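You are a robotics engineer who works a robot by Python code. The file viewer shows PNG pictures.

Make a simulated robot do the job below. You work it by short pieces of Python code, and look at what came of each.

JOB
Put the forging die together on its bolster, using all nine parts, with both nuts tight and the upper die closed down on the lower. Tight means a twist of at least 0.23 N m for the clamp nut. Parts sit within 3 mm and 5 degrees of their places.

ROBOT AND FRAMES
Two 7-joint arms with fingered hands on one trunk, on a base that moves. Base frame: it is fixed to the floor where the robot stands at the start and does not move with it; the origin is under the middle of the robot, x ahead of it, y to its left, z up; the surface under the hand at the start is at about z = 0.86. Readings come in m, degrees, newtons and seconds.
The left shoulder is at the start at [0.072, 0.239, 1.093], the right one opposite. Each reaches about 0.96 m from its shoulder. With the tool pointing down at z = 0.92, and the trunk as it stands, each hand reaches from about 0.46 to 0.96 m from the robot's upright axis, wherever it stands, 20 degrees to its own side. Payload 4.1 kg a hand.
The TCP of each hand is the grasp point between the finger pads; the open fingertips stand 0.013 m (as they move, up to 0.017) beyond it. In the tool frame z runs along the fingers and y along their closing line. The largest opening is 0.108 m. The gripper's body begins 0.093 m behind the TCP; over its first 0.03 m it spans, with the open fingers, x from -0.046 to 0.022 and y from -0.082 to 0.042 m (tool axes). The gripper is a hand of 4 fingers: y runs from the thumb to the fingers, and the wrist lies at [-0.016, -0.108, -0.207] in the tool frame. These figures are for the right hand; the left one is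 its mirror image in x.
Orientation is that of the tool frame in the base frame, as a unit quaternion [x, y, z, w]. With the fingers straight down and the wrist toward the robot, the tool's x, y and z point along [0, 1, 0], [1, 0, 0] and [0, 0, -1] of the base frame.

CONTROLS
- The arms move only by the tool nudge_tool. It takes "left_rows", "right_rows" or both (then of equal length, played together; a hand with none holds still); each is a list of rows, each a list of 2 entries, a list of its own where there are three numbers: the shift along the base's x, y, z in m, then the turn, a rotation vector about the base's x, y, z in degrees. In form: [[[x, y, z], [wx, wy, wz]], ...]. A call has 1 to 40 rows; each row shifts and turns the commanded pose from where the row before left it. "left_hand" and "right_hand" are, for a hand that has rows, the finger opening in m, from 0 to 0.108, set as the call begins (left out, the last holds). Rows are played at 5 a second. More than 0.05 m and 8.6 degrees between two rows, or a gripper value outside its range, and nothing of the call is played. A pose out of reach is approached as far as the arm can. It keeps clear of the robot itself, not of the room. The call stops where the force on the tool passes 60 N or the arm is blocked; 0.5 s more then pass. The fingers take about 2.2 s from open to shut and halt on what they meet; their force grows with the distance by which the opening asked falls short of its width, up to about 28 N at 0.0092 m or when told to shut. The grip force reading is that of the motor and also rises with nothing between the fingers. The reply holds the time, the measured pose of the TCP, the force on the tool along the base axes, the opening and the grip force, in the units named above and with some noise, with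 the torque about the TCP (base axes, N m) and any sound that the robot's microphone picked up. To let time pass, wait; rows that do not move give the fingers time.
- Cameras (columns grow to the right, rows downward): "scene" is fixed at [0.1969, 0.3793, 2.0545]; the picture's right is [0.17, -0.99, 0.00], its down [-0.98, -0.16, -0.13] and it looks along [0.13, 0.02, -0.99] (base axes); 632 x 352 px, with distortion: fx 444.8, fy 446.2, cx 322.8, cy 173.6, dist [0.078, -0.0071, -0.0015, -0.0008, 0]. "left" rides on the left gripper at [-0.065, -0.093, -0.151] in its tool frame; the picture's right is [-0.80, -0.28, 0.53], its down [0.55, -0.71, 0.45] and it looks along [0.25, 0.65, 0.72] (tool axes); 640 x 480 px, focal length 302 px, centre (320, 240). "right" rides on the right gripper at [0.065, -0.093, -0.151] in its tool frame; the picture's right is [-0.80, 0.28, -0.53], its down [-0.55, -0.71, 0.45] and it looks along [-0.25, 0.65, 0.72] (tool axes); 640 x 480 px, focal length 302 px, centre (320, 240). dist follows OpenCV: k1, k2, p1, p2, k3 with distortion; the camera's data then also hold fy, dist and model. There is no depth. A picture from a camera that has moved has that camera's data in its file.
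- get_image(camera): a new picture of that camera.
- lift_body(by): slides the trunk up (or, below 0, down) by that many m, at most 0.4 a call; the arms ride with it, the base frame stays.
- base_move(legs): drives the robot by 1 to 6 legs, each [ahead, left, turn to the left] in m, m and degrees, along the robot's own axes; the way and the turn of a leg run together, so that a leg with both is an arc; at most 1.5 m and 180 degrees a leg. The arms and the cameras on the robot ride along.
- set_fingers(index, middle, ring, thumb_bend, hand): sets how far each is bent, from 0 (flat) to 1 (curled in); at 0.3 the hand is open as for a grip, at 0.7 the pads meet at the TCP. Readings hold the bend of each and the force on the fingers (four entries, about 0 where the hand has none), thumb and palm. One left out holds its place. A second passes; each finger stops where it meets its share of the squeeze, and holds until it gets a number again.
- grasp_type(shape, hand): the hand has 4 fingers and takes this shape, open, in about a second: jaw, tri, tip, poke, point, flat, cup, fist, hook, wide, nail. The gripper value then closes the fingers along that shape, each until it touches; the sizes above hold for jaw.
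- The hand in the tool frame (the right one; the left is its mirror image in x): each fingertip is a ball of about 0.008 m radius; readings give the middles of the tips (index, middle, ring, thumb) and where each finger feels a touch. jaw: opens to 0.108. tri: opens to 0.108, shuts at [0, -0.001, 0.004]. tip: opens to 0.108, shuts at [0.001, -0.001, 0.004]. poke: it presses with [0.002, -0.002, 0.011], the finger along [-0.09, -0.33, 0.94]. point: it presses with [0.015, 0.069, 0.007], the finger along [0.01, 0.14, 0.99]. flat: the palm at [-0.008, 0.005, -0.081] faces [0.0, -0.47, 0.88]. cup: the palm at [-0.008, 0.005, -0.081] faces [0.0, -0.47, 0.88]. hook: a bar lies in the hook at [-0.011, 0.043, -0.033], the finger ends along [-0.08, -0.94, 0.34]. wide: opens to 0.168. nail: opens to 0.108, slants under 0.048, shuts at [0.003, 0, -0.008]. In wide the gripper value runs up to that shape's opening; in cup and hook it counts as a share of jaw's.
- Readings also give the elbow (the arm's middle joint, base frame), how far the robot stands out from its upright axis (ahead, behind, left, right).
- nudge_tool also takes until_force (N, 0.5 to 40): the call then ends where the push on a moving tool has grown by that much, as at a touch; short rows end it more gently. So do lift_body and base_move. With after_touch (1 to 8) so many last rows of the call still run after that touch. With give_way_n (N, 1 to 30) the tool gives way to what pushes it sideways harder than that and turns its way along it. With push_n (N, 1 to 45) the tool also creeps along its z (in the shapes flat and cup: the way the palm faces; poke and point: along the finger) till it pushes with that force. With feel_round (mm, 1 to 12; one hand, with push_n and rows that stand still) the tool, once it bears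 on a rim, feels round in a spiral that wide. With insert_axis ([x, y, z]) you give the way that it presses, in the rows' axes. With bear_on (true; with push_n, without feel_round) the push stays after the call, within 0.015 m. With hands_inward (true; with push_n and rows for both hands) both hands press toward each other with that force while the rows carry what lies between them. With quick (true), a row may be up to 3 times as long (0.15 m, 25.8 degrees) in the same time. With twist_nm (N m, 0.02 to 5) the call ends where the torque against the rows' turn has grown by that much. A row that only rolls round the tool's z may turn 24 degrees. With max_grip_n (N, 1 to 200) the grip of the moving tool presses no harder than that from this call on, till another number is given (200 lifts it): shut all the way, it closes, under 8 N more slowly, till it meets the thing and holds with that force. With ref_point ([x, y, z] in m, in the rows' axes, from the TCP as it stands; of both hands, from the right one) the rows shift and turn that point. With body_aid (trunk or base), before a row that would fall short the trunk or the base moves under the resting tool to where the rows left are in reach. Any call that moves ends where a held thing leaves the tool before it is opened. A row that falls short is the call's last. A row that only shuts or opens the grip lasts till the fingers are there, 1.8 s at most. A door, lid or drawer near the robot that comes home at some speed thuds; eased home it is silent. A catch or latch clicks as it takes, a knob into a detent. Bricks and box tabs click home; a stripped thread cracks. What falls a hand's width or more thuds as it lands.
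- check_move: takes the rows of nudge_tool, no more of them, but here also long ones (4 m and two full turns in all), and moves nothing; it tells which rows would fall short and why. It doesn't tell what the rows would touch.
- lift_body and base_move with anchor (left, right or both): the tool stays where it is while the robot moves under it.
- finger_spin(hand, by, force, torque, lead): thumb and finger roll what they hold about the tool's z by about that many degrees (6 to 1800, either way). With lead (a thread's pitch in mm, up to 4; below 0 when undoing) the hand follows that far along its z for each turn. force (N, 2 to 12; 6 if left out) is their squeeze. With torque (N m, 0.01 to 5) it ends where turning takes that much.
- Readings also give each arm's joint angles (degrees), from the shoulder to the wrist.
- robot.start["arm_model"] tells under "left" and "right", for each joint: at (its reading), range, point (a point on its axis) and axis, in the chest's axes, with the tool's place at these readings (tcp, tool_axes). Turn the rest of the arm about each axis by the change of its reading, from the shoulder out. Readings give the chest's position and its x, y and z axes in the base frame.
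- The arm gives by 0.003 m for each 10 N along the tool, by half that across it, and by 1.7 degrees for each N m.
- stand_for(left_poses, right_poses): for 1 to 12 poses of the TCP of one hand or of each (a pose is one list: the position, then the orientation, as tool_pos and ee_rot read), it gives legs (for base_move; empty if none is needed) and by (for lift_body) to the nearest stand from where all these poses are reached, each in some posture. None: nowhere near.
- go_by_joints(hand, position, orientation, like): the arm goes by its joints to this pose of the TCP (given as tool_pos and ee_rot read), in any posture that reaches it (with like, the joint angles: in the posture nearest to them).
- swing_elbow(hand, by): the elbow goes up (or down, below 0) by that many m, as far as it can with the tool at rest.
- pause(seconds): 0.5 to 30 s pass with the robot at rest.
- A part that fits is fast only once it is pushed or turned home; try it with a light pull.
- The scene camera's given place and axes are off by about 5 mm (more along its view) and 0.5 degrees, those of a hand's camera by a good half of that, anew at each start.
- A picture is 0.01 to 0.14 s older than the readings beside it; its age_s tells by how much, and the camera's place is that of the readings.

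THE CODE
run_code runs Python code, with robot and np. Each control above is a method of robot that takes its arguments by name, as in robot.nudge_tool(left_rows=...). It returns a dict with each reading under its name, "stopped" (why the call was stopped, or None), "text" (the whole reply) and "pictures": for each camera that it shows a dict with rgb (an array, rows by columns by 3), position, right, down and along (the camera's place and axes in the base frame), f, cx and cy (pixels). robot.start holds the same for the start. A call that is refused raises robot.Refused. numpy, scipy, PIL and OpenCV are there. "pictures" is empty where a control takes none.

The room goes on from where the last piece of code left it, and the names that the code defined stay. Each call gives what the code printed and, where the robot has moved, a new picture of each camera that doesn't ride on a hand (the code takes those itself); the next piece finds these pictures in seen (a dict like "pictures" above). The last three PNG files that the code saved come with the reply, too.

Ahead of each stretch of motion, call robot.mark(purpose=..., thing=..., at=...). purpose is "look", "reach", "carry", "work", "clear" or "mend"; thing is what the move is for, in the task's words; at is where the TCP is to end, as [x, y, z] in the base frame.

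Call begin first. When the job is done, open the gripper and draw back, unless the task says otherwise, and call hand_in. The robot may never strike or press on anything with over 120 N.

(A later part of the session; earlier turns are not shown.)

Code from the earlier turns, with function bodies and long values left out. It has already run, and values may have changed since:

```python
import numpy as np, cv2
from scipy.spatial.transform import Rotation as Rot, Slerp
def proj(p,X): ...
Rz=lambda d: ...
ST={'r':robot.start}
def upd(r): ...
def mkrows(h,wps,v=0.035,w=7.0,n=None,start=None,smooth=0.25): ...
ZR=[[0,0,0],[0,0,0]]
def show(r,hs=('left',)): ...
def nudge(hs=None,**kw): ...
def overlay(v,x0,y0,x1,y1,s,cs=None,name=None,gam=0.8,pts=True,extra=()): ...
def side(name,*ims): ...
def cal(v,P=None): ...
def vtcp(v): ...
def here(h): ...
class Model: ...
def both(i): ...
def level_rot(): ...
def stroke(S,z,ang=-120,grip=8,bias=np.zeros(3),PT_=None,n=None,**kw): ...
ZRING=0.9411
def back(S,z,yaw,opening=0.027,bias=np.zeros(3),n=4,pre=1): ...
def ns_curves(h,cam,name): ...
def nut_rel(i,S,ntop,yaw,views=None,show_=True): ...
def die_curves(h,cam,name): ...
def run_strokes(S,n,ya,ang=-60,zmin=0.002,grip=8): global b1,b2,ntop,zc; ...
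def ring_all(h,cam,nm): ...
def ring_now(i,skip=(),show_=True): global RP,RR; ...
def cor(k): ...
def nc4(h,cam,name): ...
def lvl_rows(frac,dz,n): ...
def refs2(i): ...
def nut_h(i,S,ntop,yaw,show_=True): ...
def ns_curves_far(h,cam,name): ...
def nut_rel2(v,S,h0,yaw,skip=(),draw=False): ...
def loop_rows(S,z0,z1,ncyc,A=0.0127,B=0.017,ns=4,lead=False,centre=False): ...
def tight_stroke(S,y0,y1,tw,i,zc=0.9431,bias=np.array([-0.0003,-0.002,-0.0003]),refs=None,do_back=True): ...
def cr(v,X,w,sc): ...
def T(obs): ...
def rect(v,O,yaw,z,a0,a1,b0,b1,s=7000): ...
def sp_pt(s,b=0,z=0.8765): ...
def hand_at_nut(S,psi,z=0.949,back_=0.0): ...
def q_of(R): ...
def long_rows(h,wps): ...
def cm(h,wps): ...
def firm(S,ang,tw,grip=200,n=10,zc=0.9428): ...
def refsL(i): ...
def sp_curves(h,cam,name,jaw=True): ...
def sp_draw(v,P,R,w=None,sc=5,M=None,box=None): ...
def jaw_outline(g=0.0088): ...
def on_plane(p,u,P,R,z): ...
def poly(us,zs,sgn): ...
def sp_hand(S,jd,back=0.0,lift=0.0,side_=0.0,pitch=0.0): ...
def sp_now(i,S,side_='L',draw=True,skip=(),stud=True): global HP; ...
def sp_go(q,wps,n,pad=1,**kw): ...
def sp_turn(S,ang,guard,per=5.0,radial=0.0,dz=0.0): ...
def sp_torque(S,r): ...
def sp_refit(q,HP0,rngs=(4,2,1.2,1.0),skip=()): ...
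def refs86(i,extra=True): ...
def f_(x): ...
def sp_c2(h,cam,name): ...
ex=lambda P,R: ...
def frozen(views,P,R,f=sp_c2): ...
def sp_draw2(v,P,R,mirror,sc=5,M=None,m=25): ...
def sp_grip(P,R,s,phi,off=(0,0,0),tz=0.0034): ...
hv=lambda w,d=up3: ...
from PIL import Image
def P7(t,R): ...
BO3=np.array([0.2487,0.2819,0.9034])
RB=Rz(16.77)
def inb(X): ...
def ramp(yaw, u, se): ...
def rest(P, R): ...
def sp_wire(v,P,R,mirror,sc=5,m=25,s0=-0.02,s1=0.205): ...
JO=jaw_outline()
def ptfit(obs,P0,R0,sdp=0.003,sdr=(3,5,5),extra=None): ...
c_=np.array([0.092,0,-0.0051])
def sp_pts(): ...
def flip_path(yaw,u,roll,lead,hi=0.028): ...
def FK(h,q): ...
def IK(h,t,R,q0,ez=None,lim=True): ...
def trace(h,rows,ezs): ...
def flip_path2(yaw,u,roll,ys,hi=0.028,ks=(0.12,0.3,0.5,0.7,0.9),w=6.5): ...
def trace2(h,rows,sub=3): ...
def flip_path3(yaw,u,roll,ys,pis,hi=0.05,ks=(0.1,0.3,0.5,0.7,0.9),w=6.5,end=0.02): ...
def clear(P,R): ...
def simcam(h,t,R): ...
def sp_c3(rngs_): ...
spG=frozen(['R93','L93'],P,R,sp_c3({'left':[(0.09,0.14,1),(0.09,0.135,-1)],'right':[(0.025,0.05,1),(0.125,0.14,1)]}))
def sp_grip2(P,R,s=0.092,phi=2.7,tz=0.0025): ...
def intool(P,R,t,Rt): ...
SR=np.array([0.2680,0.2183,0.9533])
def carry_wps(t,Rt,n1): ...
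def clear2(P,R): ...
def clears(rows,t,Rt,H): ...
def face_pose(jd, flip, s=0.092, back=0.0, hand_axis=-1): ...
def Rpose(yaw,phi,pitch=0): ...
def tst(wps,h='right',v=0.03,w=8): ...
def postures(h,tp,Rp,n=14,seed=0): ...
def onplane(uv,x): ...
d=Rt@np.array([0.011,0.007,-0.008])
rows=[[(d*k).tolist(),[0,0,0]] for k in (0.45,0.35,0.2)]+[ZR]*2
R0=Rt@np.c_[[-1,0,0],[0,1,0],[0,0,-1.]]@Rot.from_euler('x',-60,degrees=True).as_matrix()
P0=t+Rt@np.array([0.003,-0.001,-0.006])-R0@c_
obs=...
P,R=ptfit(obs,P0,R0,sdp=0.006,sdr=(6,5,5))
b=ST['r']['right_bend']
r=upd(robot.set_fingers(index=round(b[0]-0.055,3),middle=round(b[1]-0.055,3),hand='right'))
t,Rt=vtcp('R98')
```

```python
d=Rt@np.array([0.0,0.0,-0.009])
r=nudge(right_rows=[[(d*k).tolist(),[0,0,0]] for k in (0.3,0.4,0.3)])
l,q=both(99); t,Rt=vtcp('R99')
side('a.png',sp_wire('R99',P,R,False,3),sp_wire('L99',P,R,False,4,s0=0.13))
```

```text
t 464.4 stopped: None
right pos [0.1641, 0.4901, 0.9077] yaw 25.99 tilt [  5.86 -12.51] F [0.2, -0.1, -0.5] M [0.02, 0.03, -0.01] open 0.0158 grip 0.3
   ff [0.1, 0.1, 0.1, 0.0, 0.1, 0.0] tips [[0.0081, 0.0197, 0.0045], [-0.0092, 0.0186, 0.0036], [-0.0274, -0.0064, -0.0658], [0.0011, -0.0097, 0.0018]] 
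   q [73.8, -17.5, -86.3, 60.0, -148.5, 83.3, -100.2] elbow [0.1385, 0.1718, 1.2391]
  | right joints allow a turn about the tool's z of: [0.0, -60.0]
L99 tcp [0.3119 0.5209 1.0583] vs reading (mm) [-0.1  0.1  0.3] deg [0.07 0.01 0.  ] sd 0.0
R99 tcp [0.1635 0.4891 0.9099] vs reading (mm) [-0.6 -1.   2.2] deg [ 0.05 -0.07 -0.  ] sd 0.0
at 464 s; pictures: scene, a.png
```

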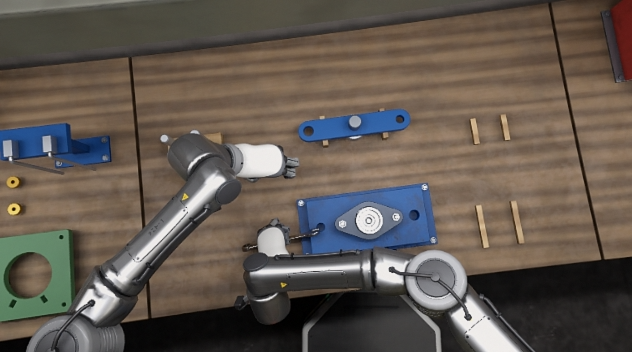

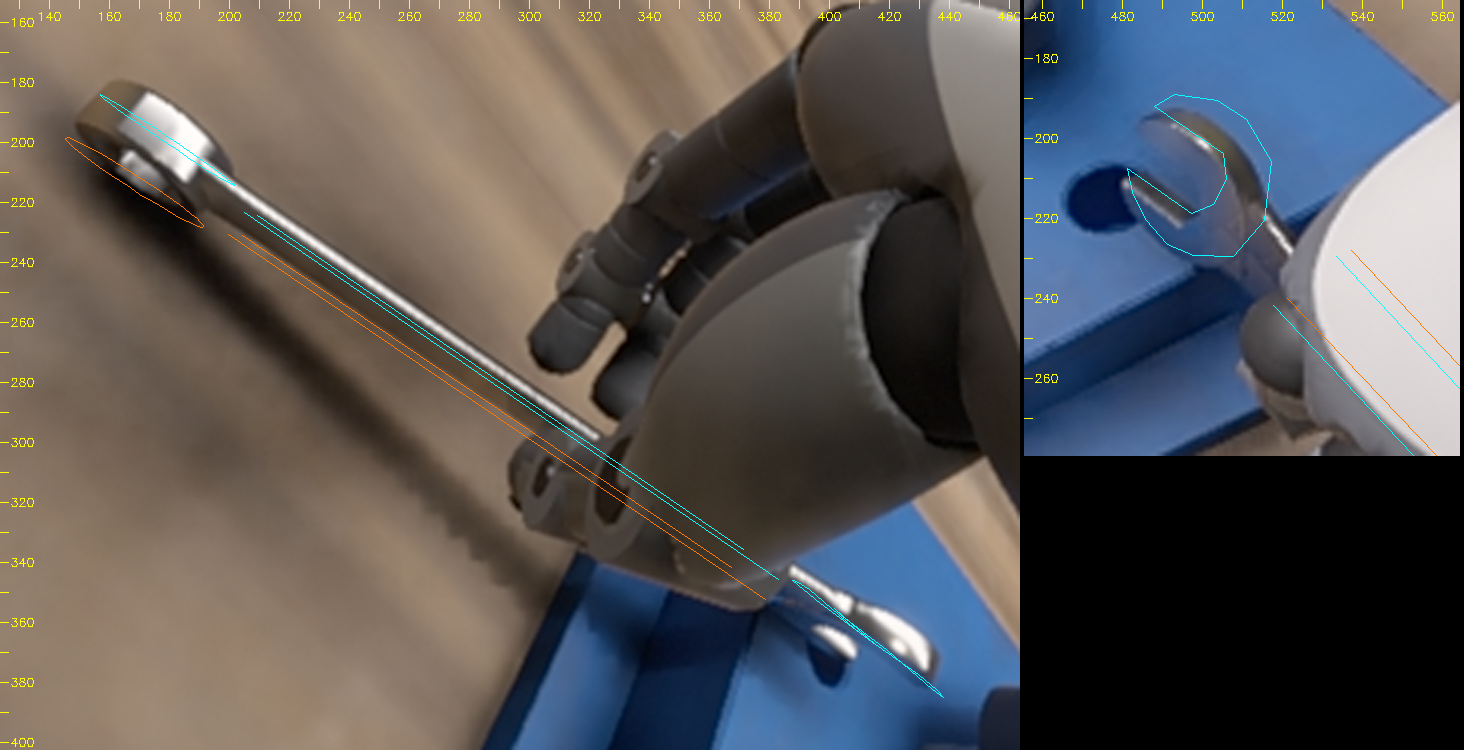

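```python
R0=R@Rot.from_euler('x',-18,degrees=True).as_matrix(); P0=P+R@c_+Rt@[0,0.004,-0.002]-R0@c_
obs=[('R99',np.array([0,0,-0.010]),(169.5,209.5)),('L99',JO[0],(480.5,213)),('L99',JO[5],(484.5,198.5)),('R99',JO[5],(435.5,374))]
P,R=ptfit(obs,P0,R0,sdp=0.006,sdr=(6,5,5),extra=lambda P,R:np.array([((P+sp_pts()@R.T)[:,2].min()-0.861)/0.0007])); c,M=intool(P,R,t,Rt); print('roll',np.degrees(np.arctan2(R[2,1],R[2,2])),clear(P,R))
side('a.png',sp_wire('R99',P,R,False,3),sp_wire('L99',P,R,False,4,s0=0.13))
```

```text
[-0.4 -0.4 -0.4 -2.  -0.6 -1.6 -1.4 -1.2 -0.1  0.2 -0.4  1.1 -0.2  0.  -0.1]
centre in tool [6.18 2.94 5.55] pitch(jaw deeper) -2.7 roll(finger side deeper) 52.1 yaw -3.5
roll -64.74112442949526 (0, 3)
at 464 s; pictures: a.png
```

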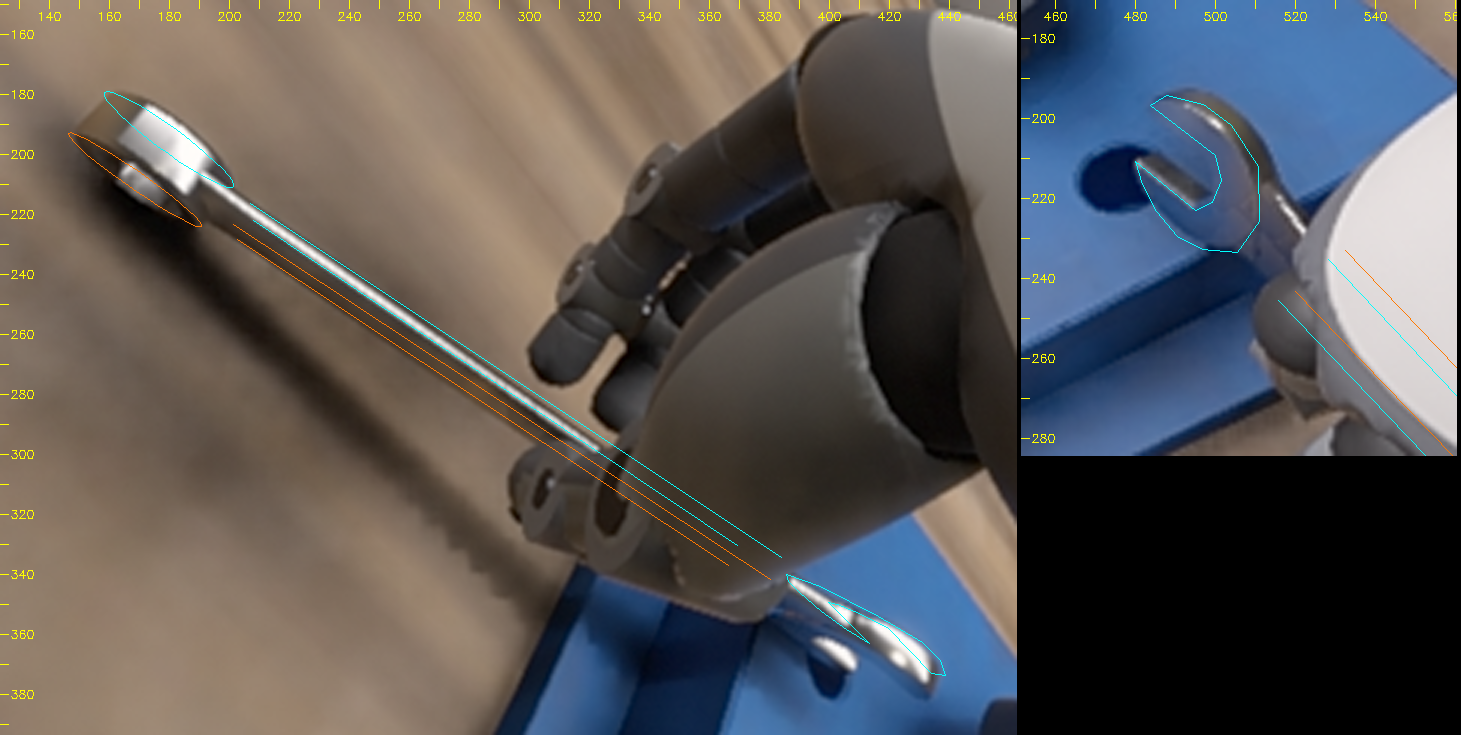

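```python
r=nudge(right_rows=[[(Rt[:,2]*0.0025).tolist(),[0,0,0]]]+[ZR]*4,right_hand=0.0,max_grip_n=24)
l,q=both(100); t,Rt=vtcp('R100'); print(r['right_bend'])
side('a.png',overlay('R100',130,130,480,420,3,[],gam=0.7,pts=False),overlay('L100',450,160,640,360,3,[],gam=0.7,pts=False))
```

```text
t 465.9 stopped: None
right pos [0.1639, 0.4902, 0.9056] yaw 25.99 tilt [  5.86 -12.51] F [0.5, 0.2, 0.1] M [-0.04, -0.02, 0.03] open 0.0044 grip 24.1
   ff [5.7, 5.6, 0.0, 0.0, 11.3, 0.0] tips [[0.0094, 0.0091, 0.0042], [-0.0101, 0.0102, 0.0042], [-0.0271, -0.0067, -0.0608], [0.0008, -0.0071, 0.0018]] 
   q [73.5, -17.7, -86.5, 59.5, -148.6, 82.9, -100.2] elbow [0.1379, 0.1714, 1.2364]
  | right_touch: [[0.0097, 0.0047, 0.0042], [-0.0093, 0.0044, 0.0043], -, [0.0009, -0.0019, 0.0034]]
  | right joints allow a turn about the tool's z of: [0.0, -60.0]
L100 tcp [0.3119 0.521  1.0582] vs reading (mm) [-0.1  0.1  0.3] deg [0.07 0.01 0.  ] sd 0.0
R100 tcp [0.1649 0.4894 0.9061] vs reading (mm) [ 1.  -0.8  0.5] deg [ 0.13 -0.12 -0.01] sd 0.0
[0.68, 0.68, 0.96, 0.72]
at 466 s; pictures: scene, a.png
```

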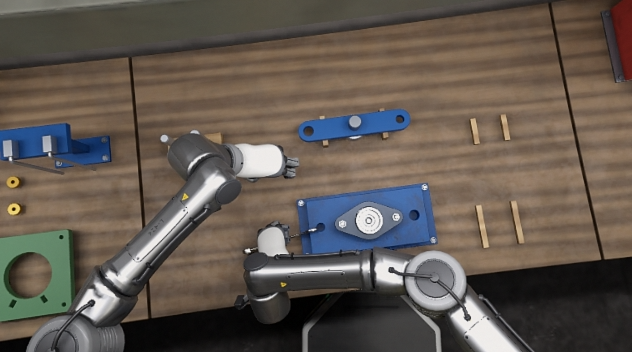

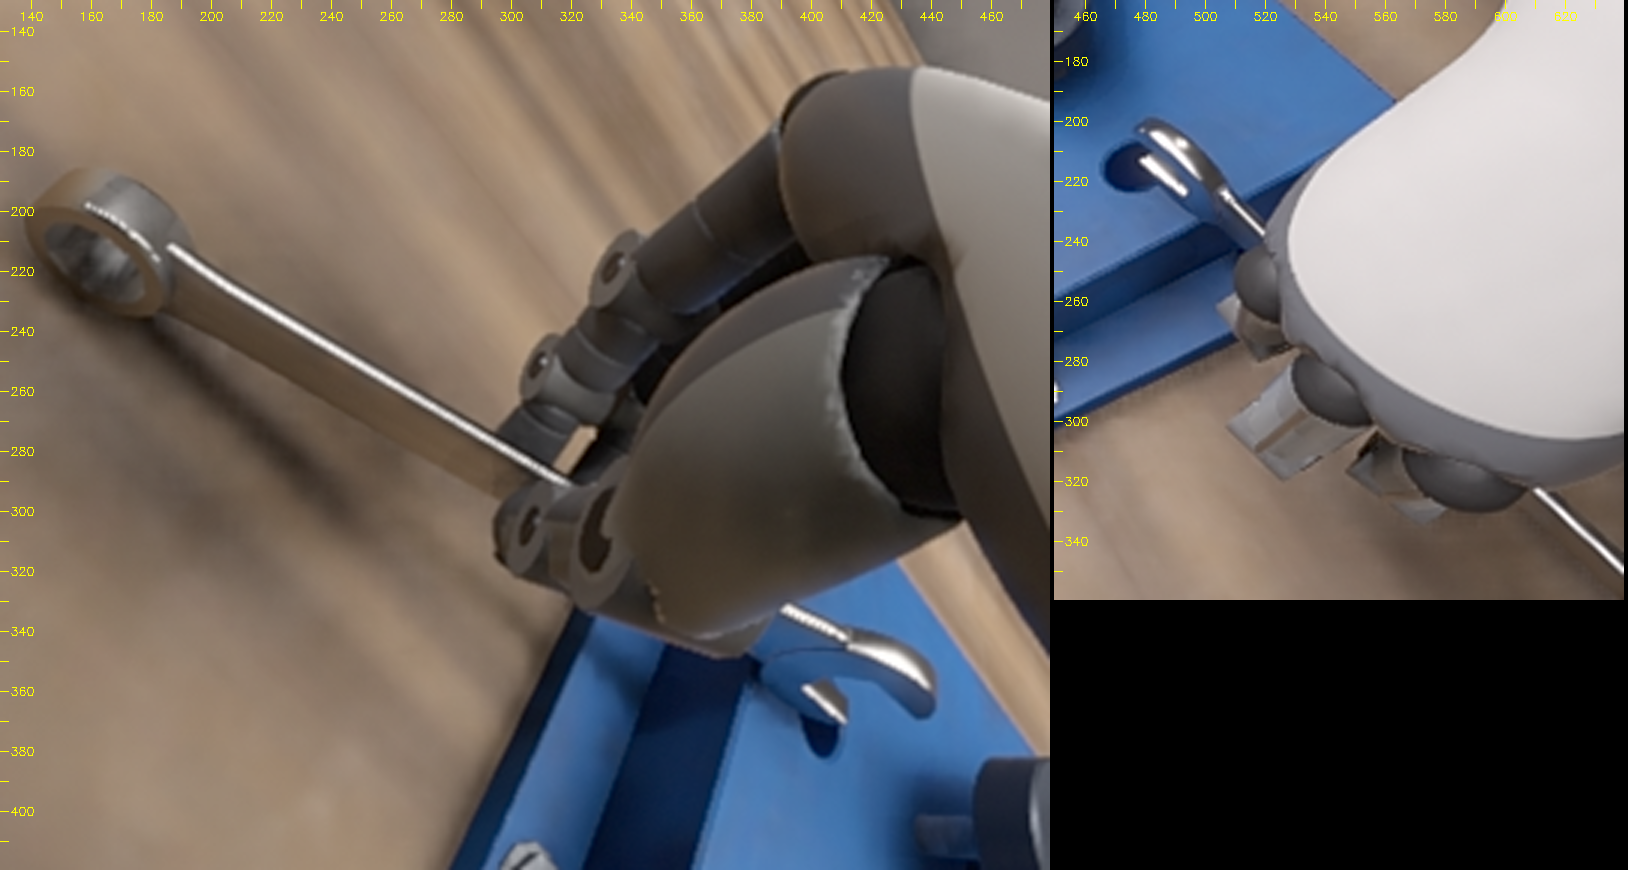

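```python
def rectify(v,P,R,z,x0,x1,y0,y1,ppm=20,gam=0.8):
    p=cal(v); xs=np.arange(x0,x1,0.001/ppm); ys=np.arange(y1,y0,-0.001/ppm); G=np.stack([*np.meshgrid(xs,ys),np.full((len(ys),len(xs)),z)],-1).reshape(-1,3)
    u=proj(p,P+G@R.T).reshape(len(ys),len(xs),2).astype(np.float32); im=cv2.remap(p['rgb'].astype(np.float32),u[...,0],u[...,1],cv2.INTER_CUBIC)
    im=(np.clip(im/255,0,1)**gam*255).astype(np.uint8)
    for x in np.arange(np.ceil(x0*200),x1*200): X=int((x/200-x0)*1000*ppm); cv2.line(im,(X,0),(X,10),(255,255,0)); cv2.putText(im,str(int(x*5)),(X-12,24),0,0.4,(255,255,0))
    for y in np.arange(np.ceil(y0*200),y1*200): Y=int((y1-y/200)*1000*ppm); cv2.line(im,(0,Y),(10,Y),(255,255,0)); cv2.putText(im,str(int(y*5)),(12,Y+4),0,0.4,(255,255,0))
    return im,lambda X:np.c_[(X[:,0]-x0)*1000*ppm,(y1-X[:,1])*1000*ppm].astype(np.int32)
P,R=spG.P,spG.R
im,f=rectify('L93',P,R,-0.0023,0.15,0.21,-0.026,0.03,18); cv2.polylines(im,[f(JO)],False,(0,255,255),1); side('a.png',im)
print(R.T@(cal('L93')['position']-P))
```

```text
[0.1589 0.0303 0.1734]
at 466 s; pictures: a.png
```

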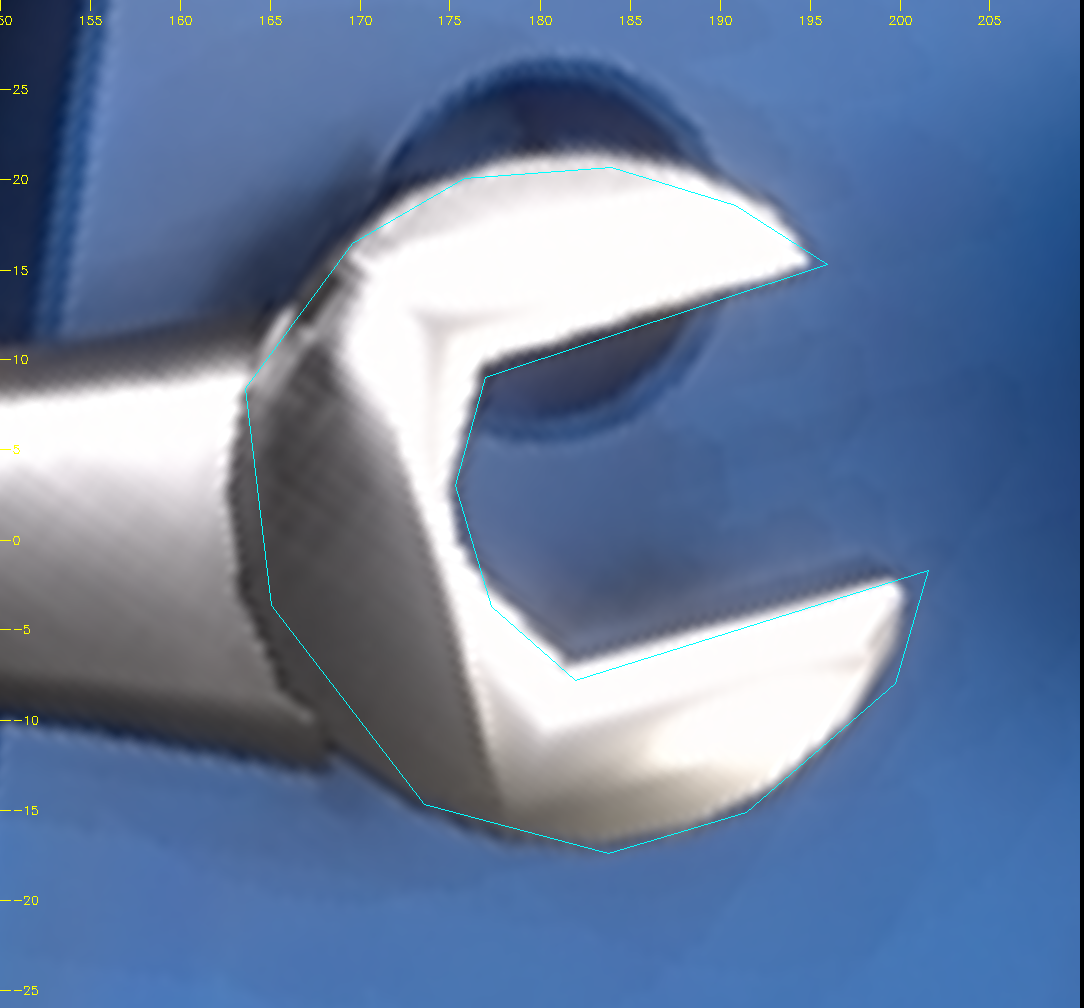

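```python
JC2=np.array([0.186,0.0032,-0.0051]); JA2=15.5
def dens(pts,st=0.0007,closed=True):
    pts=np.array(pts,float); o=[]
    for a,b in zip(pts,np.roll(pts,-1,0) if closed else pts[1:]):
        n=max(1,int(np.linalg.norm(b-a)/st)); o+=[a+(b-a)*k/n for k in range(n)]
    return np.array(o)
def headpoly():
    J=lambda a,b:(JC2[:2]+Rz(JA2)[:2,:2]@np.array([a,b])/1e3)
    inner=[J(11.6,-8.8),J(-7.0,-8.7),J(-9.8,-3.5),J(-10.4,0),J(-9.8,3.5),J(-7.0,8.7),J(11.6,8.8)]
    c=np.array([0.1822,0.0019]); a=np.radians(np.arange(52,338,6)); return np.array(inner+[c+0.0191*np.array([np.cos(x),np.sin(x)]) for x in a])
wh=lambda s:0.0087+0.001015*(s-0.08)/0.06
PARTS={'head':(dens(headpoly()),-0.0051,0.0027),
       'ring':(dens([0.0139*np.array([np.cos(x),np.sin(x)]) for x in np.radians(np.arange(0,360,6))]),-0.005,0.0048),
       'bar':(dens([(0.012,-wh(0.012)+0.0004),(0.145,-wh(0.145)+0.0003),(0.168,-0.0122),(0.168,0.0122),(0.145,wh(0.145)-0.0003),(0.012,wh(0.012)-0.0004)],0.0015),-0.0051,0.0019)}
def sil_curves(v,P,R,mask=None,parts=('head','ring','bar'),sc=6,smin=0.022,smax=0.14):
    p=cal(v); im=np.zeros((480*sc,640*sc),np.uint8); U={}
    for k,(xy,z,h) in PARTS.items():
        X=[np.c_[xy,np.full(len(xy),z+s*h)] for s in (1,-1)]; u=[(proj(p,P+x@R.T)+0.5)*sc for x in X]; U[k]=(X,u)
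        for a in u: cv2.fillPoly(im,[np.round(a).astype(np.int32)],255)
        for i in range(len(xy)): cv2.fillConvexPoly(im,np.round([u[0][i-1],u[0][i],u[1][i],u[1][i-1]]).astype(np.int32),255)
    dt=cv2.distanceTransform(im,cv2.DIST_L2,3); o=[]
    for k in parts:
        X,u=U[k]; xy=PARTS[k][0]; tg=np.roll(xy,-1,0)-np.roll(xy,1,0); n2=np.c_[tg[:,1],-tg[:,0]]; n2/=np.linalg.norm(n2,axis=1)[:,None]
        for j,s in enumerate((1,-1)):
            ui=np.round(u[j]).astype(int); ins=(ui[:,0]>4*sc)&(ui[:,0]<636*sc)&(ui[:,1]>4*sc)&(ui[:,1]<476*sc); ui=np.clip(ui,0,[640*sc-1,480*sc-1])
            ok=ins&(dt[ui[:,1],ui[:,0]]<2.5)
            if k=='bar': ok&=(xy[:,0]>smin)&(xy[:,0]<smax)
            if k=='ring': ok&=xy[:,0]<0.009
            if k=='head': ok&=xy[:,0]>0.171
            if mask is not None: ok&=~np.array([mask(x) for x in u[j]/sc-0.5])
            idx=np.where(ok)[0]
            for g in np.split(idx,np.where(np.diff(idx)>1)[0]+1):
                if len(g)>=5:
                    N=np.c_[n2[g],np.full(len(g),s*1.0)]/np.sqrt(2); o.append((f'{k}{j}_{g[0]}',(X[j][g],N),0))
    return o
def polymask(poly,m=2.0):
    c=np.array(poly,np.float32); return lambda u:cv2.pointPolygonTest(c,(float(u[0]),float(u[1])),True)>-m
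MR=polymask([(292,318),(294,280),(304,245),(328,208),(395,150),(640,150),(640,330),(452,303),(388,330),(378,350),(325,338)])
def sil_model(views,P,R,masks,**kw):
    C={cal(v)['cam']:sil_curves(v,P,R,masks.get(v[0]),**kw) for v in views}
    return Model(lambda h,cam,name:C.get(name,[]),{},{})
def sil_draw(v,P,R,sc=4,box=None,m=22,M=None,cs=()):
    p=cal(v)
    if box is None: u=proj(p,np.array([P+R@[-0.015,0,0],P+R@[0.2,0,0]])); lo=np.maximum(0,u.min(0)-m).astype(int); hi=np.minimum([640,480],u.max(0)+m).astype(int)
    else: lo,hi=np.array(box[:2]),np.array(box[2:])
    im=np.ascontiguousarray(overlay(v,lo[0],lo[1],hi[0],hi[1],sc,list(cs),gam=0.7,pts=False)); up=(R.T@(p['position']-P))[2]>0
    for k,(xy,z,h) in PARTS.items():
        for s in (1,-1):
            q_=((proj(p,P+np.c_[xy,np.full(len(xy),z+s*h)]@R.T)-lo+.5)*sc).astype(np.int32); cv2.polylines(im,[q_],True,(0,255,255) if (s>0)==up else (255,120,0),1)
    if M is not None and v in M.E:
        for e in M.E[v]:
            for x in e: cv2.circle(im,tuple(((x-lo+.5)*sc).astype(int)),1,(255,0,0),-1)
    return im
R0=Rt@np.c_[[-1,0,0],[0,1,0],[0,0,-1.]]@Rot.from_euler('x',-95,degrees=True).as_matrix(); P0=t+Rt@np.array([0.006,0.0013,0.003])-R0@c_
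obs=[('R100',np.array([0,0,-0.010]),(161,216)),('R100',np.r_[headpoly()[0],-0.0078],(436,369)),('R100',np.r_[headpoly()[6],-0.0078],(410,371.5))]
P,R=ptfit(obs,P0,R0,sdp=0.003,sdr=(3,5,5),extra=lambda P,R:np.array([((Rt.T@(P+R@[0.098,0,-0.0051]-t))[1]-0.0013)/0.0005]))
for it in range(2):
    M=sil_model(['R100'],P,R,{'R':MR}); P,R=M.fit(['R100'],P,R,sd_p=(0.002,)*3,sd_r=(2,2,2),rngs=(2,1.3,1.0),thr=3,quiet=it==0)
intool(P,R,t,Rt); print(Rt.T@R)
side('a.png',sil_draw('R100',P,R,4,M=M)); side('b.png',sil_draw('L100',P,R,6,box=(455,175,555,275)))
```

```text
[ 0.2 -0.2 -1.6 -0.3  1.7  0.  -0.  -0.1 -0.6  0.1  0.1 -0.6 -0.5]
P [0.1284 0.5753 0.8746] tilt [51.63 24.76] yaw -63.79 sd mm [0.28 0.17 0.54] deg [0.21 0.19 0.14] [('head0_61', 13, 0.67), ('head0_142', 29, 0.28), ('head1_0', 41, 0.27), ('head1_78', 23, 0.31), ('head1_166', 15, 0.32), ('ring0_64', 36, 0.23), ('ring1_17', 39, 0.37), ('bar0_7', 38, 0.18), ('bar1_173', 40, 0.42)]
centre in tool [5.42 0.41 3.76] pitch(jaw deeper) -2.6 roll(finger side deeper) 57.2 yaw 0.2
[[-0.999  -0.0455  0.0022]
 [ 0.0038 -0.0344  0.9994]
 [-0.0454  0.9984  0.0345]]
at 466 s; pictures: a.png, b.png
```

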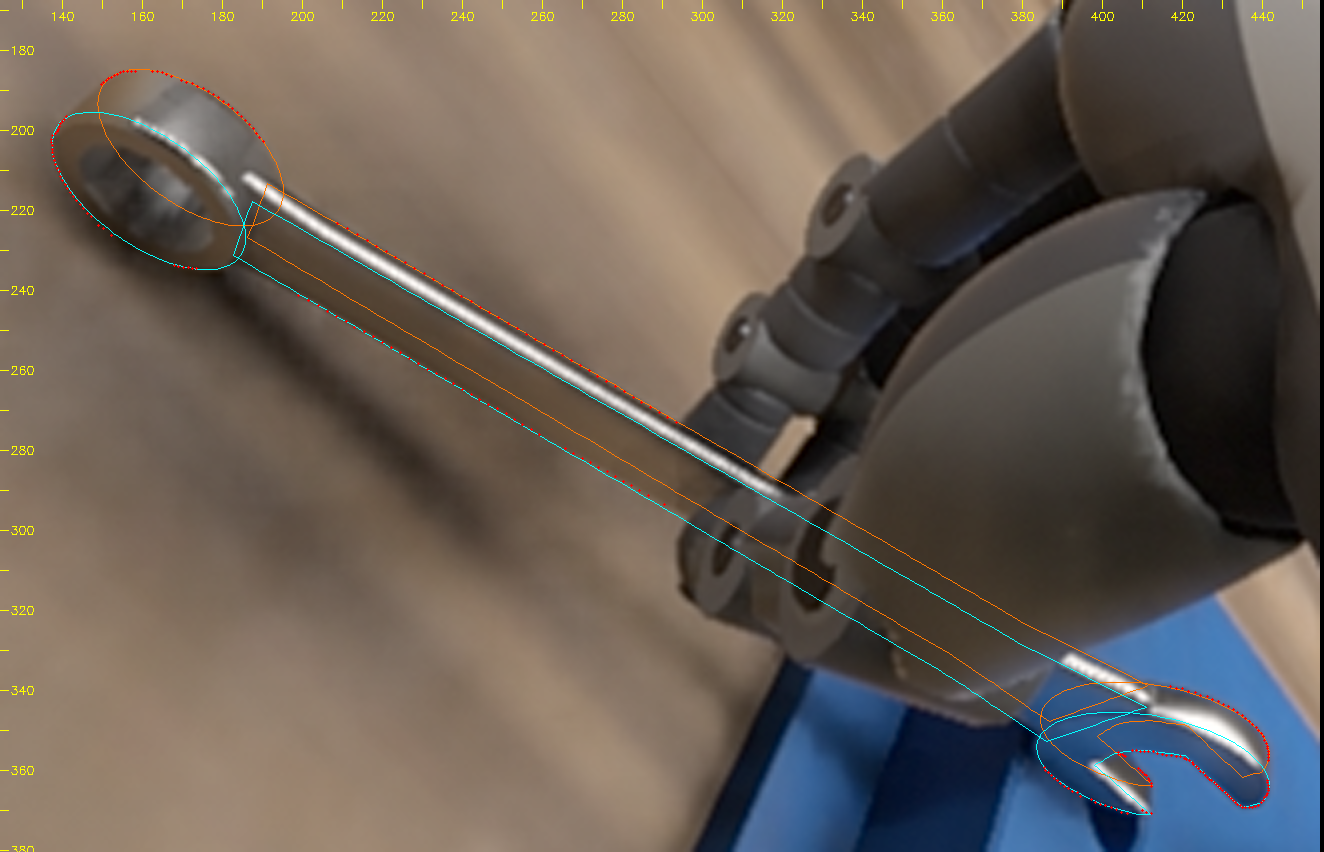

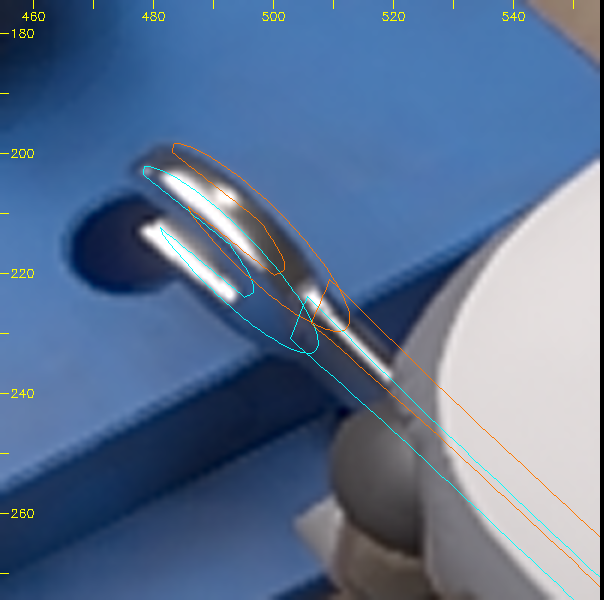

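```python
def touch_y(rd=None):
    rd=rd or ST['r']; f=np.array(rd['right_fingertips']); return (f[:2,1].mean()+f[3,1])/2-0.0002
def fit_inhand(q,H0,rngs=(2,1.3,1.0),quiet=True,views=None,masks=None,sdr=(2,2,2),**kw):
    t,Rt=vtcp(q); P,R=t+Rt@H0[0],Rt@H0[1]; ty=0.0013; views=views or [q]
    def ex(P,R):
        a=Rt.T@(P+R@[0.0,0,-0.0051]-t); d=Rt.T@R[:,0]; x=a-d*a[0]/d[0]; return np.array([(x[1]-ty)/0.0003])
    for it in range(2):
        M=sil_model(views,P,R,masks or {'R':MR},**kw); P,R=M.fit(views,P,R,sd_p=(0.002,)*3,sd_r=sdr,rngs=rngs if it==0 else (1.2,1.0),thr=3,quiet=quiet or it==0,extra=ex)
    H=(Rt.T@(P-t),Rt.T@R); c=H[0]+H[1]@c_
    print('in tool: s92',(c*1e3).round(1),'jaw',((H[0]+H[1]@JC2)*1e3).round(1),'axis',H[1][:,0].round(3),'normal',H[1][:,2].round(3))
    return H,P,R,M
HF,P,R,M=fit_inhand('R100',(Rt.T@(P-t),Rt.T@R),quiet=False)
JZ=ZRING+0.0048
def jaw_hand(jd,back=0.0,lift=0.0,side_=0.0,H=None):
    H=H or HF; Rs=Rz(jd+JA2)@np.diag([1,-1,-1.]); Jw=np.array([SR[0],SR[1],JZ+lift])+Rz(jd)@[-back,side_,0]; Ps=Jw-Rs@JC2
    Rt=Rs@H[1].T; return Ps-Rt@H[0],Rt
JD2=92.1
n1=jaw_hand(JD2,0.024,0.001); print(n1)
t,Rt=here('right'); rs=np.random.RandomState(1); res=[]
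def turn_path(Rm,pm):
    return [(t+[0,-0.005,0.06],Rt),(pm,Rm),(jaw_hand(JD2,0.03,0.05)[0],n1[1]),n1]
import time; t0=time.time(); k=0
while k<160 and time.time()-t0<200:
    Rm=Rot.random(random_state=rs).as_matrix(); a1=np.degrees(Rot.from_matrix(Rm@Rt.T).magnitude()); a2=np.degrees(Rot.from_matrix(Rm@n1[1].T).magnitude())
    if a1+a2>235 or min(a1,a2)<60: continue
    pm=np.array([rs.uniform(0.15,0.32),rs.uniform(0.12,0.33),rs.uniform(1.08,1.18)]); k+=1
    rows=mkrows('right',turn_path(Rm,pm),v=0.03,w=7.8,start=(t,Rt))
    if len(rows)>40: rows=mkrows('right',turn_path(Rm,pm),n=40,start=(t,Rt))
    try: tx=robot.check_move(right_rows=rows)['text'].split('\n')[0]
    except robot.Refused as e: continue
    nb=0 if 'every row' in tx else len(tx.split('(')[0].split(','))
    res.append((nb,a1+a2,Rm,pm,tx[:140]))
res.sort(key=lambda x:(x[0],x[1])); print(k,time.time()-t0)
for x in res[:12]: print(x[0],round(x[1]),'z',x[2][:,2].round(2),'x',x[2][:,0].round(2),x[3].round(2),x[4])
```

```text
P [0.1288 0.5754 0.8739] tilt [51.7  24.61] yaw -63.93 sd mm [0.27 0.16 0.52] deg [0.19 0.19 0.14] [('head0_61', 13, 0.66), ('head0_142', 29, 0.22), ('head1_0', 41, 0.31), ('head1_78', 23, 0.3), ('head1_166', 15, 0.32), ('ring0_65', 35, 0.27), ('ring1_17', 38, 0.39), ('bar0_7', 38, 0.19), ('bar1_173', 40, 0.39)]
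in tool: s92 [5.6 0.6 4. ] jaw [-88.4   0.6   2.5] axis [-0.999  0.001 -0.05 ] normal [-0.     0.999  0.036]
(array([0.289 , 0.1082, 0.9476]), array([[ 0.2548, -0.0343,  0.9664],
       [-0.967 , -0.0096,  0.2546],
       [ 0.0005, -0.9994, -0.0356]]))
160 100.08100318908691
0 198 z [ 0.18  0.8  -0.57] x [0.52 0.42 0.74] [0.29 0.26 1.1 ] every row is in reach
0 198 z [ 0.3   0.62 -0.72] x [0.69 0.38 0.61] [0.27 0.19 1.18] every row is in reach
0 200 z [ 0.62  0.69 -0.37] x [ 0.55 -0.05  0.84] [0.22 0.18 1.11] every row is in reach
0 201 z [ 0.71  0.5  -0.49] x [ 0.67 -0.3   0.68] [0.2  0.2  1.11] every row is in reach
0 201 z [ 0.39  0.87 -0.31] x [0.38 0.15 0.91] [0.26 0.19 1.1 ] every row is in reach
0 202 z [ 0.37  0.8  -0.46] x [0.28 0.38 0.88] [0.17 0.3  1.15] every row is in reach
0 202 z [-0.08  0.63 -0.77] x [0.81 0.49 0.31] [0.21 0.31 1.17] every row is in reach
0 205 z [ 0.36  0.2  -0.91] x [0.65 0.65 0.4 ] [0.28 0.19 1.15] every row is in reach
0 205 z [ 0.79  0.39 -0.47] x [ 0.57 -0.21  0.79] [0.15 0.27 1.12] every row is in reach
0 207 z [ 0.45  0.1  -0.89] x [0.41 0.86 0.3 ] [0.26 0.27 1.14] every row is in reach
0 209 z [ 0.7   0.26 -0.66] x [0.63 0.2  0.75] [0.18 0.29 1.08] every row is in reach
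0 210 z [ 0.37 -0.04 -0.93] x [0.57 0.8  0.19] [0.26 0.26 1.15] every row is in reach
at 466 s; pictures: scene
```

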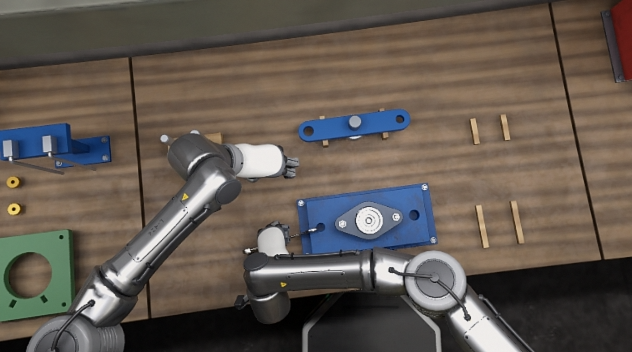

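```python
def frame(z,x):
    z=np.array(z,float); z/=np.linalg.norm(z); x=np.array(x,float); x-=z*(x@z); x/=np.linalg.norm(x); return np.c_[x,np.cross(z,x),z]
seq=[jaw_hand(JD2,0.004),jaw_hand(JD2-15,0.004),jaw_hand(JD2-30,0.004),jaw_hand(JD2-40,0.004),jaw_hand(JD2-40,0.025)]
cands=[(frame([0.62,0.55,-0.52],[0.65,-0.05,0.75]),np.array([0.23,0.22,1.10]))]+[(x[2],x[3]) for x in res if x[0]==0]
print(len(cands))
for Rm,pm in cands[:40]:
    rows=mkrows('right',turn_path(Rm,pm),n=32,start=(t,Rt)); p_,R_=n1
    for X,Rn in seq: rows.append([(X-p_).tolist(),np.degrees(Rot.from_matrix(Rn@R_.T).as_rotvec()).tolist()]); p_,R_=X,Rn
    print(Rm[:,2].round(2),Rm[:,0].round(2),pm.round(2),robot.check_move(right_rows=rows)['text'].split('\n')[0][:150])
```

```text
32
[ 0.63  0.56 -0.53] [ 0.66 -0.04  0.75] [0.23 0.22 1.1 ] every row is in reach
[ 0.18  0.8  -0.57] [0.52 0.42 0.74] [0.29 0.26 1.1 ] every row is in reach
[ 0.3   0.62 -0.72] [0.69 0.38 0.61] [0.27 0.19 1.18] every row is in reach
[ 0.62  0.69 -0.37] [ 0.55 -0.05  0.84] [0.22 0.18 1.11] every row is in reach
[ 0.71  0.5  -0.49] [ 0.67 -0.3   0.68] [0.2  0.2  1.11] every row is in reach
[ 0.39  0.87 -0.31] [0.38 0.15 0.91] [0.26 0.19 1.1 ] every row is in reach
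[ 0.37  0.8  -0.46] [0.28 0.38 0.88] [0.17 0.3  1.15] every row is in reach
[-0.08  0.63 -0.77] [0.81 0.49 0.31] [0.21 0.31 1.17] every row is in reach
[ 0.36  0.2  -0.91] [0.65 0.65 0.4 ] [0.28 0.19 1.15] every row is in reach
[ 0.79  0.39 -0.47] [ 0.57 -0.21  0.79] [0.15 0.27 1.12] every row is in reach
[ 0.45  0.1  -0.89] [0.41 0.86 0.3 ] [0.26 0.27 1.14] every row is in reach
[ 0.7   0.26 -0.66] [0.63 0.2  0.75] [0.18 0.29 1.08] every row is in reach
[ 0.37 -0.04 -0.93] [0.57 0.8  0.19] [0.26 0.26 1.15] every row is in reach
[ 0.91  0.16 -0.38] [ 0.41 -0.27  0.87] [0.3  0.12 1.09] every row is in reach
[ 0.32  0.19 -0.93] [ 0.95 -0.02  0.32] [0.27 0.25 1.11] every row is in reach
[ 0.46 -0.11 -0.88] [0.74 0.59 0.31] [0.2  0.28 1.14] every row is in reach
[ 0.34  0.15 -0.93] [ 0.93 -0.21  0.3 ] [0.26 0.33 1.08] every row is in reach
[ 0.54  0.22 -0.81] [ 0.75 -0.57  0.34] [0.19 0.18 1.1 ] every row is in reach
[ 0.51 -0.1  -0.86] [0.86 0.1  0.5 ] [0.23 0.18 1.13] every row is in reach
[ 0.9  -0.08 -0.44] [ 0.39 -0.34  0.85] [0.21 0.25 1.18] every row is in reach
[ 0.19  0.01 -0.98] [ 0.98 -0.09  0.19] [0.3  0.24 1.08] every row is in reach
[ 0.05  0.17 -0.98] [ 0.98 -0.2   0.02] [0.22 0.29 1.11] every row is in reach
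[ 0.96 -0.04 -0.29] [0.3  0.16 0.94] [0.31 0.29 1.17] every row is in reach
[-0.64  0.28 -0.71] [ 0.71  0.57 -0.42] [0.24 0.29 1.15] right hand would fall short: row 27 (row 27: joint 5 at its end (1 is at the shoulder); short by 0.012 m and 7.0 degrees; another posture of the arm r
[ 0.86 -0.13 -0.49] [0.46 0.61 0.64] [0.31 0.23 1.17] every row is in reach
[ 0.49 -0.36 -0.8 ] [0.86 0.37 0.35] [0.26 0.21 1.12] every row is in reach
[ 0.45  0.26 -0.86] [ 0.62 -0.78  0.09] [0.16 0.33 1.12] every row is in reach
[-0.2   0.12 -0.97] [ 0.98 -0.06 -0.21] [0.23 0.14 1.14] every row is in reach
[ 0.74 -0.3  -0.61] [0.65 0.07 0.76] [0.28 0.14 1.18] every row is in reach
[-0.45  0.21 -0.87] [ 0.89  0.16 -0.42] [0.27 0.28 1.17] every row is in reach
[-0.31  0.23 -0.92] [ 0.95 -0.02 -0.33] [0.32 0.29 1.11] every row is in reach
[ 0.74 -0.21 -0.64] [ 0.42 -0.6   0.69] [0.32 0.25 1.12] every row is in reach
at 466 s; pictures: scene
```

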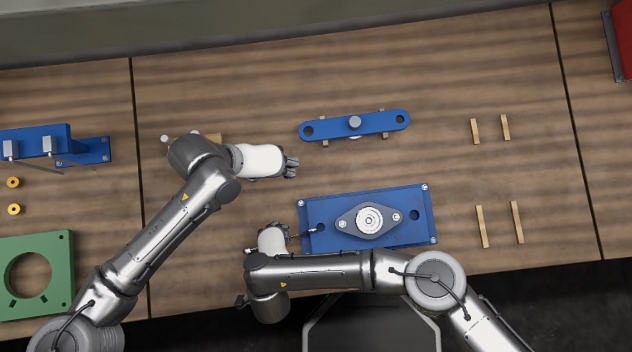

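```python
Rm,pm=cands[0]; n1=jaw_hand(JD2,0.025,0.003); sl=Slerp([0,1],Rot.from_matrix([Rt,Rm])); sl2=Slerp([0,1],Rot.from_matrix([Rm,n1[1]]))
wps=[(t+[0,-0.005,0.06],sl(0.05).as_matrix()),(np.array([0.185,0.37,1.06]),sl(0.45).as_matrix()),(pm,Rm),(np.array([0.275,0.12,1.03]),sl2(0.75).as_matrix()),(n1[0]+[0,-0.003,0.03],n1[1]),n1]
rows=mkrows('right',wps,v=0.025,w=6.8,start=(t,Rt))+[ZR]
HANDP=np.array([[0.01,0.018,0.008],[-0.01,0.018,0.008],[0.01,0.033,-0.038],[-0.01,0.036,-0.04],[0.01,0.044,-0.085],[-0.01,0.044,-0.088],[-0.03,0.041,-0.086],[-0.046,0.02,-0.1],[-0.01,0.040,-0.065],[-0.03,0.032,-0.065],[0,-0.05,-0.03],[0.065,-0.093,-0.151],[0.09,-0.093,-0.151]])
def top_at(X):
    B=(X-BO3)@RB; rr=np.hypot(B[:,0],B[:,1]); top=np.where((np.abs(B[:,1])<0.151)&(np.abs(B[:,0])<0.070),0.9034,0.875)
    top=np.where((np.abs(B[:,1])<0.09)&(np.abs(B[:,0])<0.055),0.9411,top); return np.where(rr<0.04,0.956,top)
def hclears(rows,t,Rt):
    p_,R_=t.copy(),Rt.copy(); o=[]
    for d,w in rows:
        p_=p_+d; R_=Rot.from_rotvec(w,degrees=True).as_matrix()@R_; X=p_+HANDP@R_.T; o.append(int((X[:,2]-top_at(X)).min()*1e3))
    return o
print(len(rows),clears(rows,t,Rt,HF),hclears(rows,t,Rt),max(np.linalg.norm(x[1]) for x in rows)); c=robot.check_move(right_rows=rows); print(c['text'])
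if 'fall short' not in c['text'] and len(rows)<=40 and min(clears(rows,t,Rt,HF)[2:-4])>6:
    robot.mark(purpose='carry',thing='spanner',at=n1[0].tolist())
    r=nudge(right_rows=rows,right_hand=0.0,max_grip_n=26)
    l,q=both(101)
    Image.fromarray(l['rgb'].astype(np.uint8)).resize((1280,960),Image.LANCZOS).save('a.png')
    Image.fromarray(q['rgb'].astype(np.uint8)).resize((1280,960),Image.LANCZOS).save('b.png')
```

```text
41 [1, 6, 16, 26, 40, 55, 63, 39, 39, 45, 54, 77, 88, 94, 98, 100, 102, 105, 107, 109, 114, 118, 118, 111, 101, 79, 65, 60, 57, 57, 57, 57, 52, 38, 39, 31, 20, 12, 7, 5, 5] [22, 27, 36, 48, 63, 80, 95, 109, 122, 106, 118, 130, 142, 111, 114, 117, 120, 108, 111, 114, 132, 135, 138, 134, 125, 154, 146, 137, 127, 122, 114, 118, 103, 87, 72, 60, 48, 40, 35, 33, 33] 6.676827674557923
Traceback (most recent call last):
  File "code208", line 13, in <module>
    print(len(rows),clears(rows,t,Rt,HF),hclears(rows,t,Rt),max(np.linalg.norm(x[1]) for x in rows)); c=robot.check_move(right_rows=rows); print(c['text'])
                                                                                                        ~~~~~~~~~~~~~~~~^^^^^^^^^^^^^^^^^
Refused: the rows must be a list of 1 to 40 entries
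at 466 s; pictures: none, as the robot has not moved
```

```python
rows=mkrows('right',wps,v=0.025,w=6.8,n=37,start=(t,Rt))+[ZR]
c=robot.check_move(right_rows=rows); print(c['text'],max(np.linalg.norm(x[1]) for x in rows))
if 'fall short' not in c['text']:
    robot.mark(purpose='carry',thing='spanner',at=n1[0].tolist())
    r=nudge(right_rows=rows,right_hand=0.0,max_grip_n=26)
    l,q=both(101)
    Image.fromarray(l['rgb'].astype(np.uint8)).resize((1280,960),Image.LANCZOS).save('a.png')
    Image.fromarray(q['rgb'].astype(np.uint8)).resize((1280,960),Image.LANCZOS).save('b.png')
```

```text
every row is in reach
right fingertips at the last pose, as now bent (base frame): [[0.295, 0.098, 0.939], [0.291, 0.117, 0.939], [0.224, 0.117, 0.958], [0.292, 0.106, 0.956]] 7.218192080603172
t 474.0 stopped: None
right pos [0.2885, 0.1052, 0.9484] yaw -157.30 tilt [55.34 14.7 ] F [-0.1, 0.8, -0.5] M [-0.06, 0.01, 0.01] open 0.0039 grip 26.2
   ff [12.1, 12.2, 0.1, 0.1, 23.2, 0.0] tips [[0.01, 0.0095, 0.0045], [-0.0103, 0.0089, 0.0026], [-0.0272, -0.0042, -0.0707], [0.0024, -0.0062, 0.0019]] 
   q [89.6, 11.6, -135.4, 119.5, -163.7, 86.3, 156.1] elbow [0.2602, 0.029, 1.3472]
  | right_touch: [[0.0093, 0.0047, 0.0045], [-0.01, 0.0041, 0.0037], -, [0.0016, -0.0007, 0.0031]]
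  | right joints allow a turn about the tool's z of: [0.0, -90.0]
L101 tcp [0.3119 0.5209 1.0583] vs reading (mm) [-0.1  0.   0.3] deg [0.09 0.01 0.01] sd 0.0
R101 tcp [0.2869 0.1083 0.9502] vs reading (mm) [-1.6  3.1  1.8] deg [ 0.    0.14 -0.03] sd 0.0
at 474 s; pictures: scene, a.png, b.png
```

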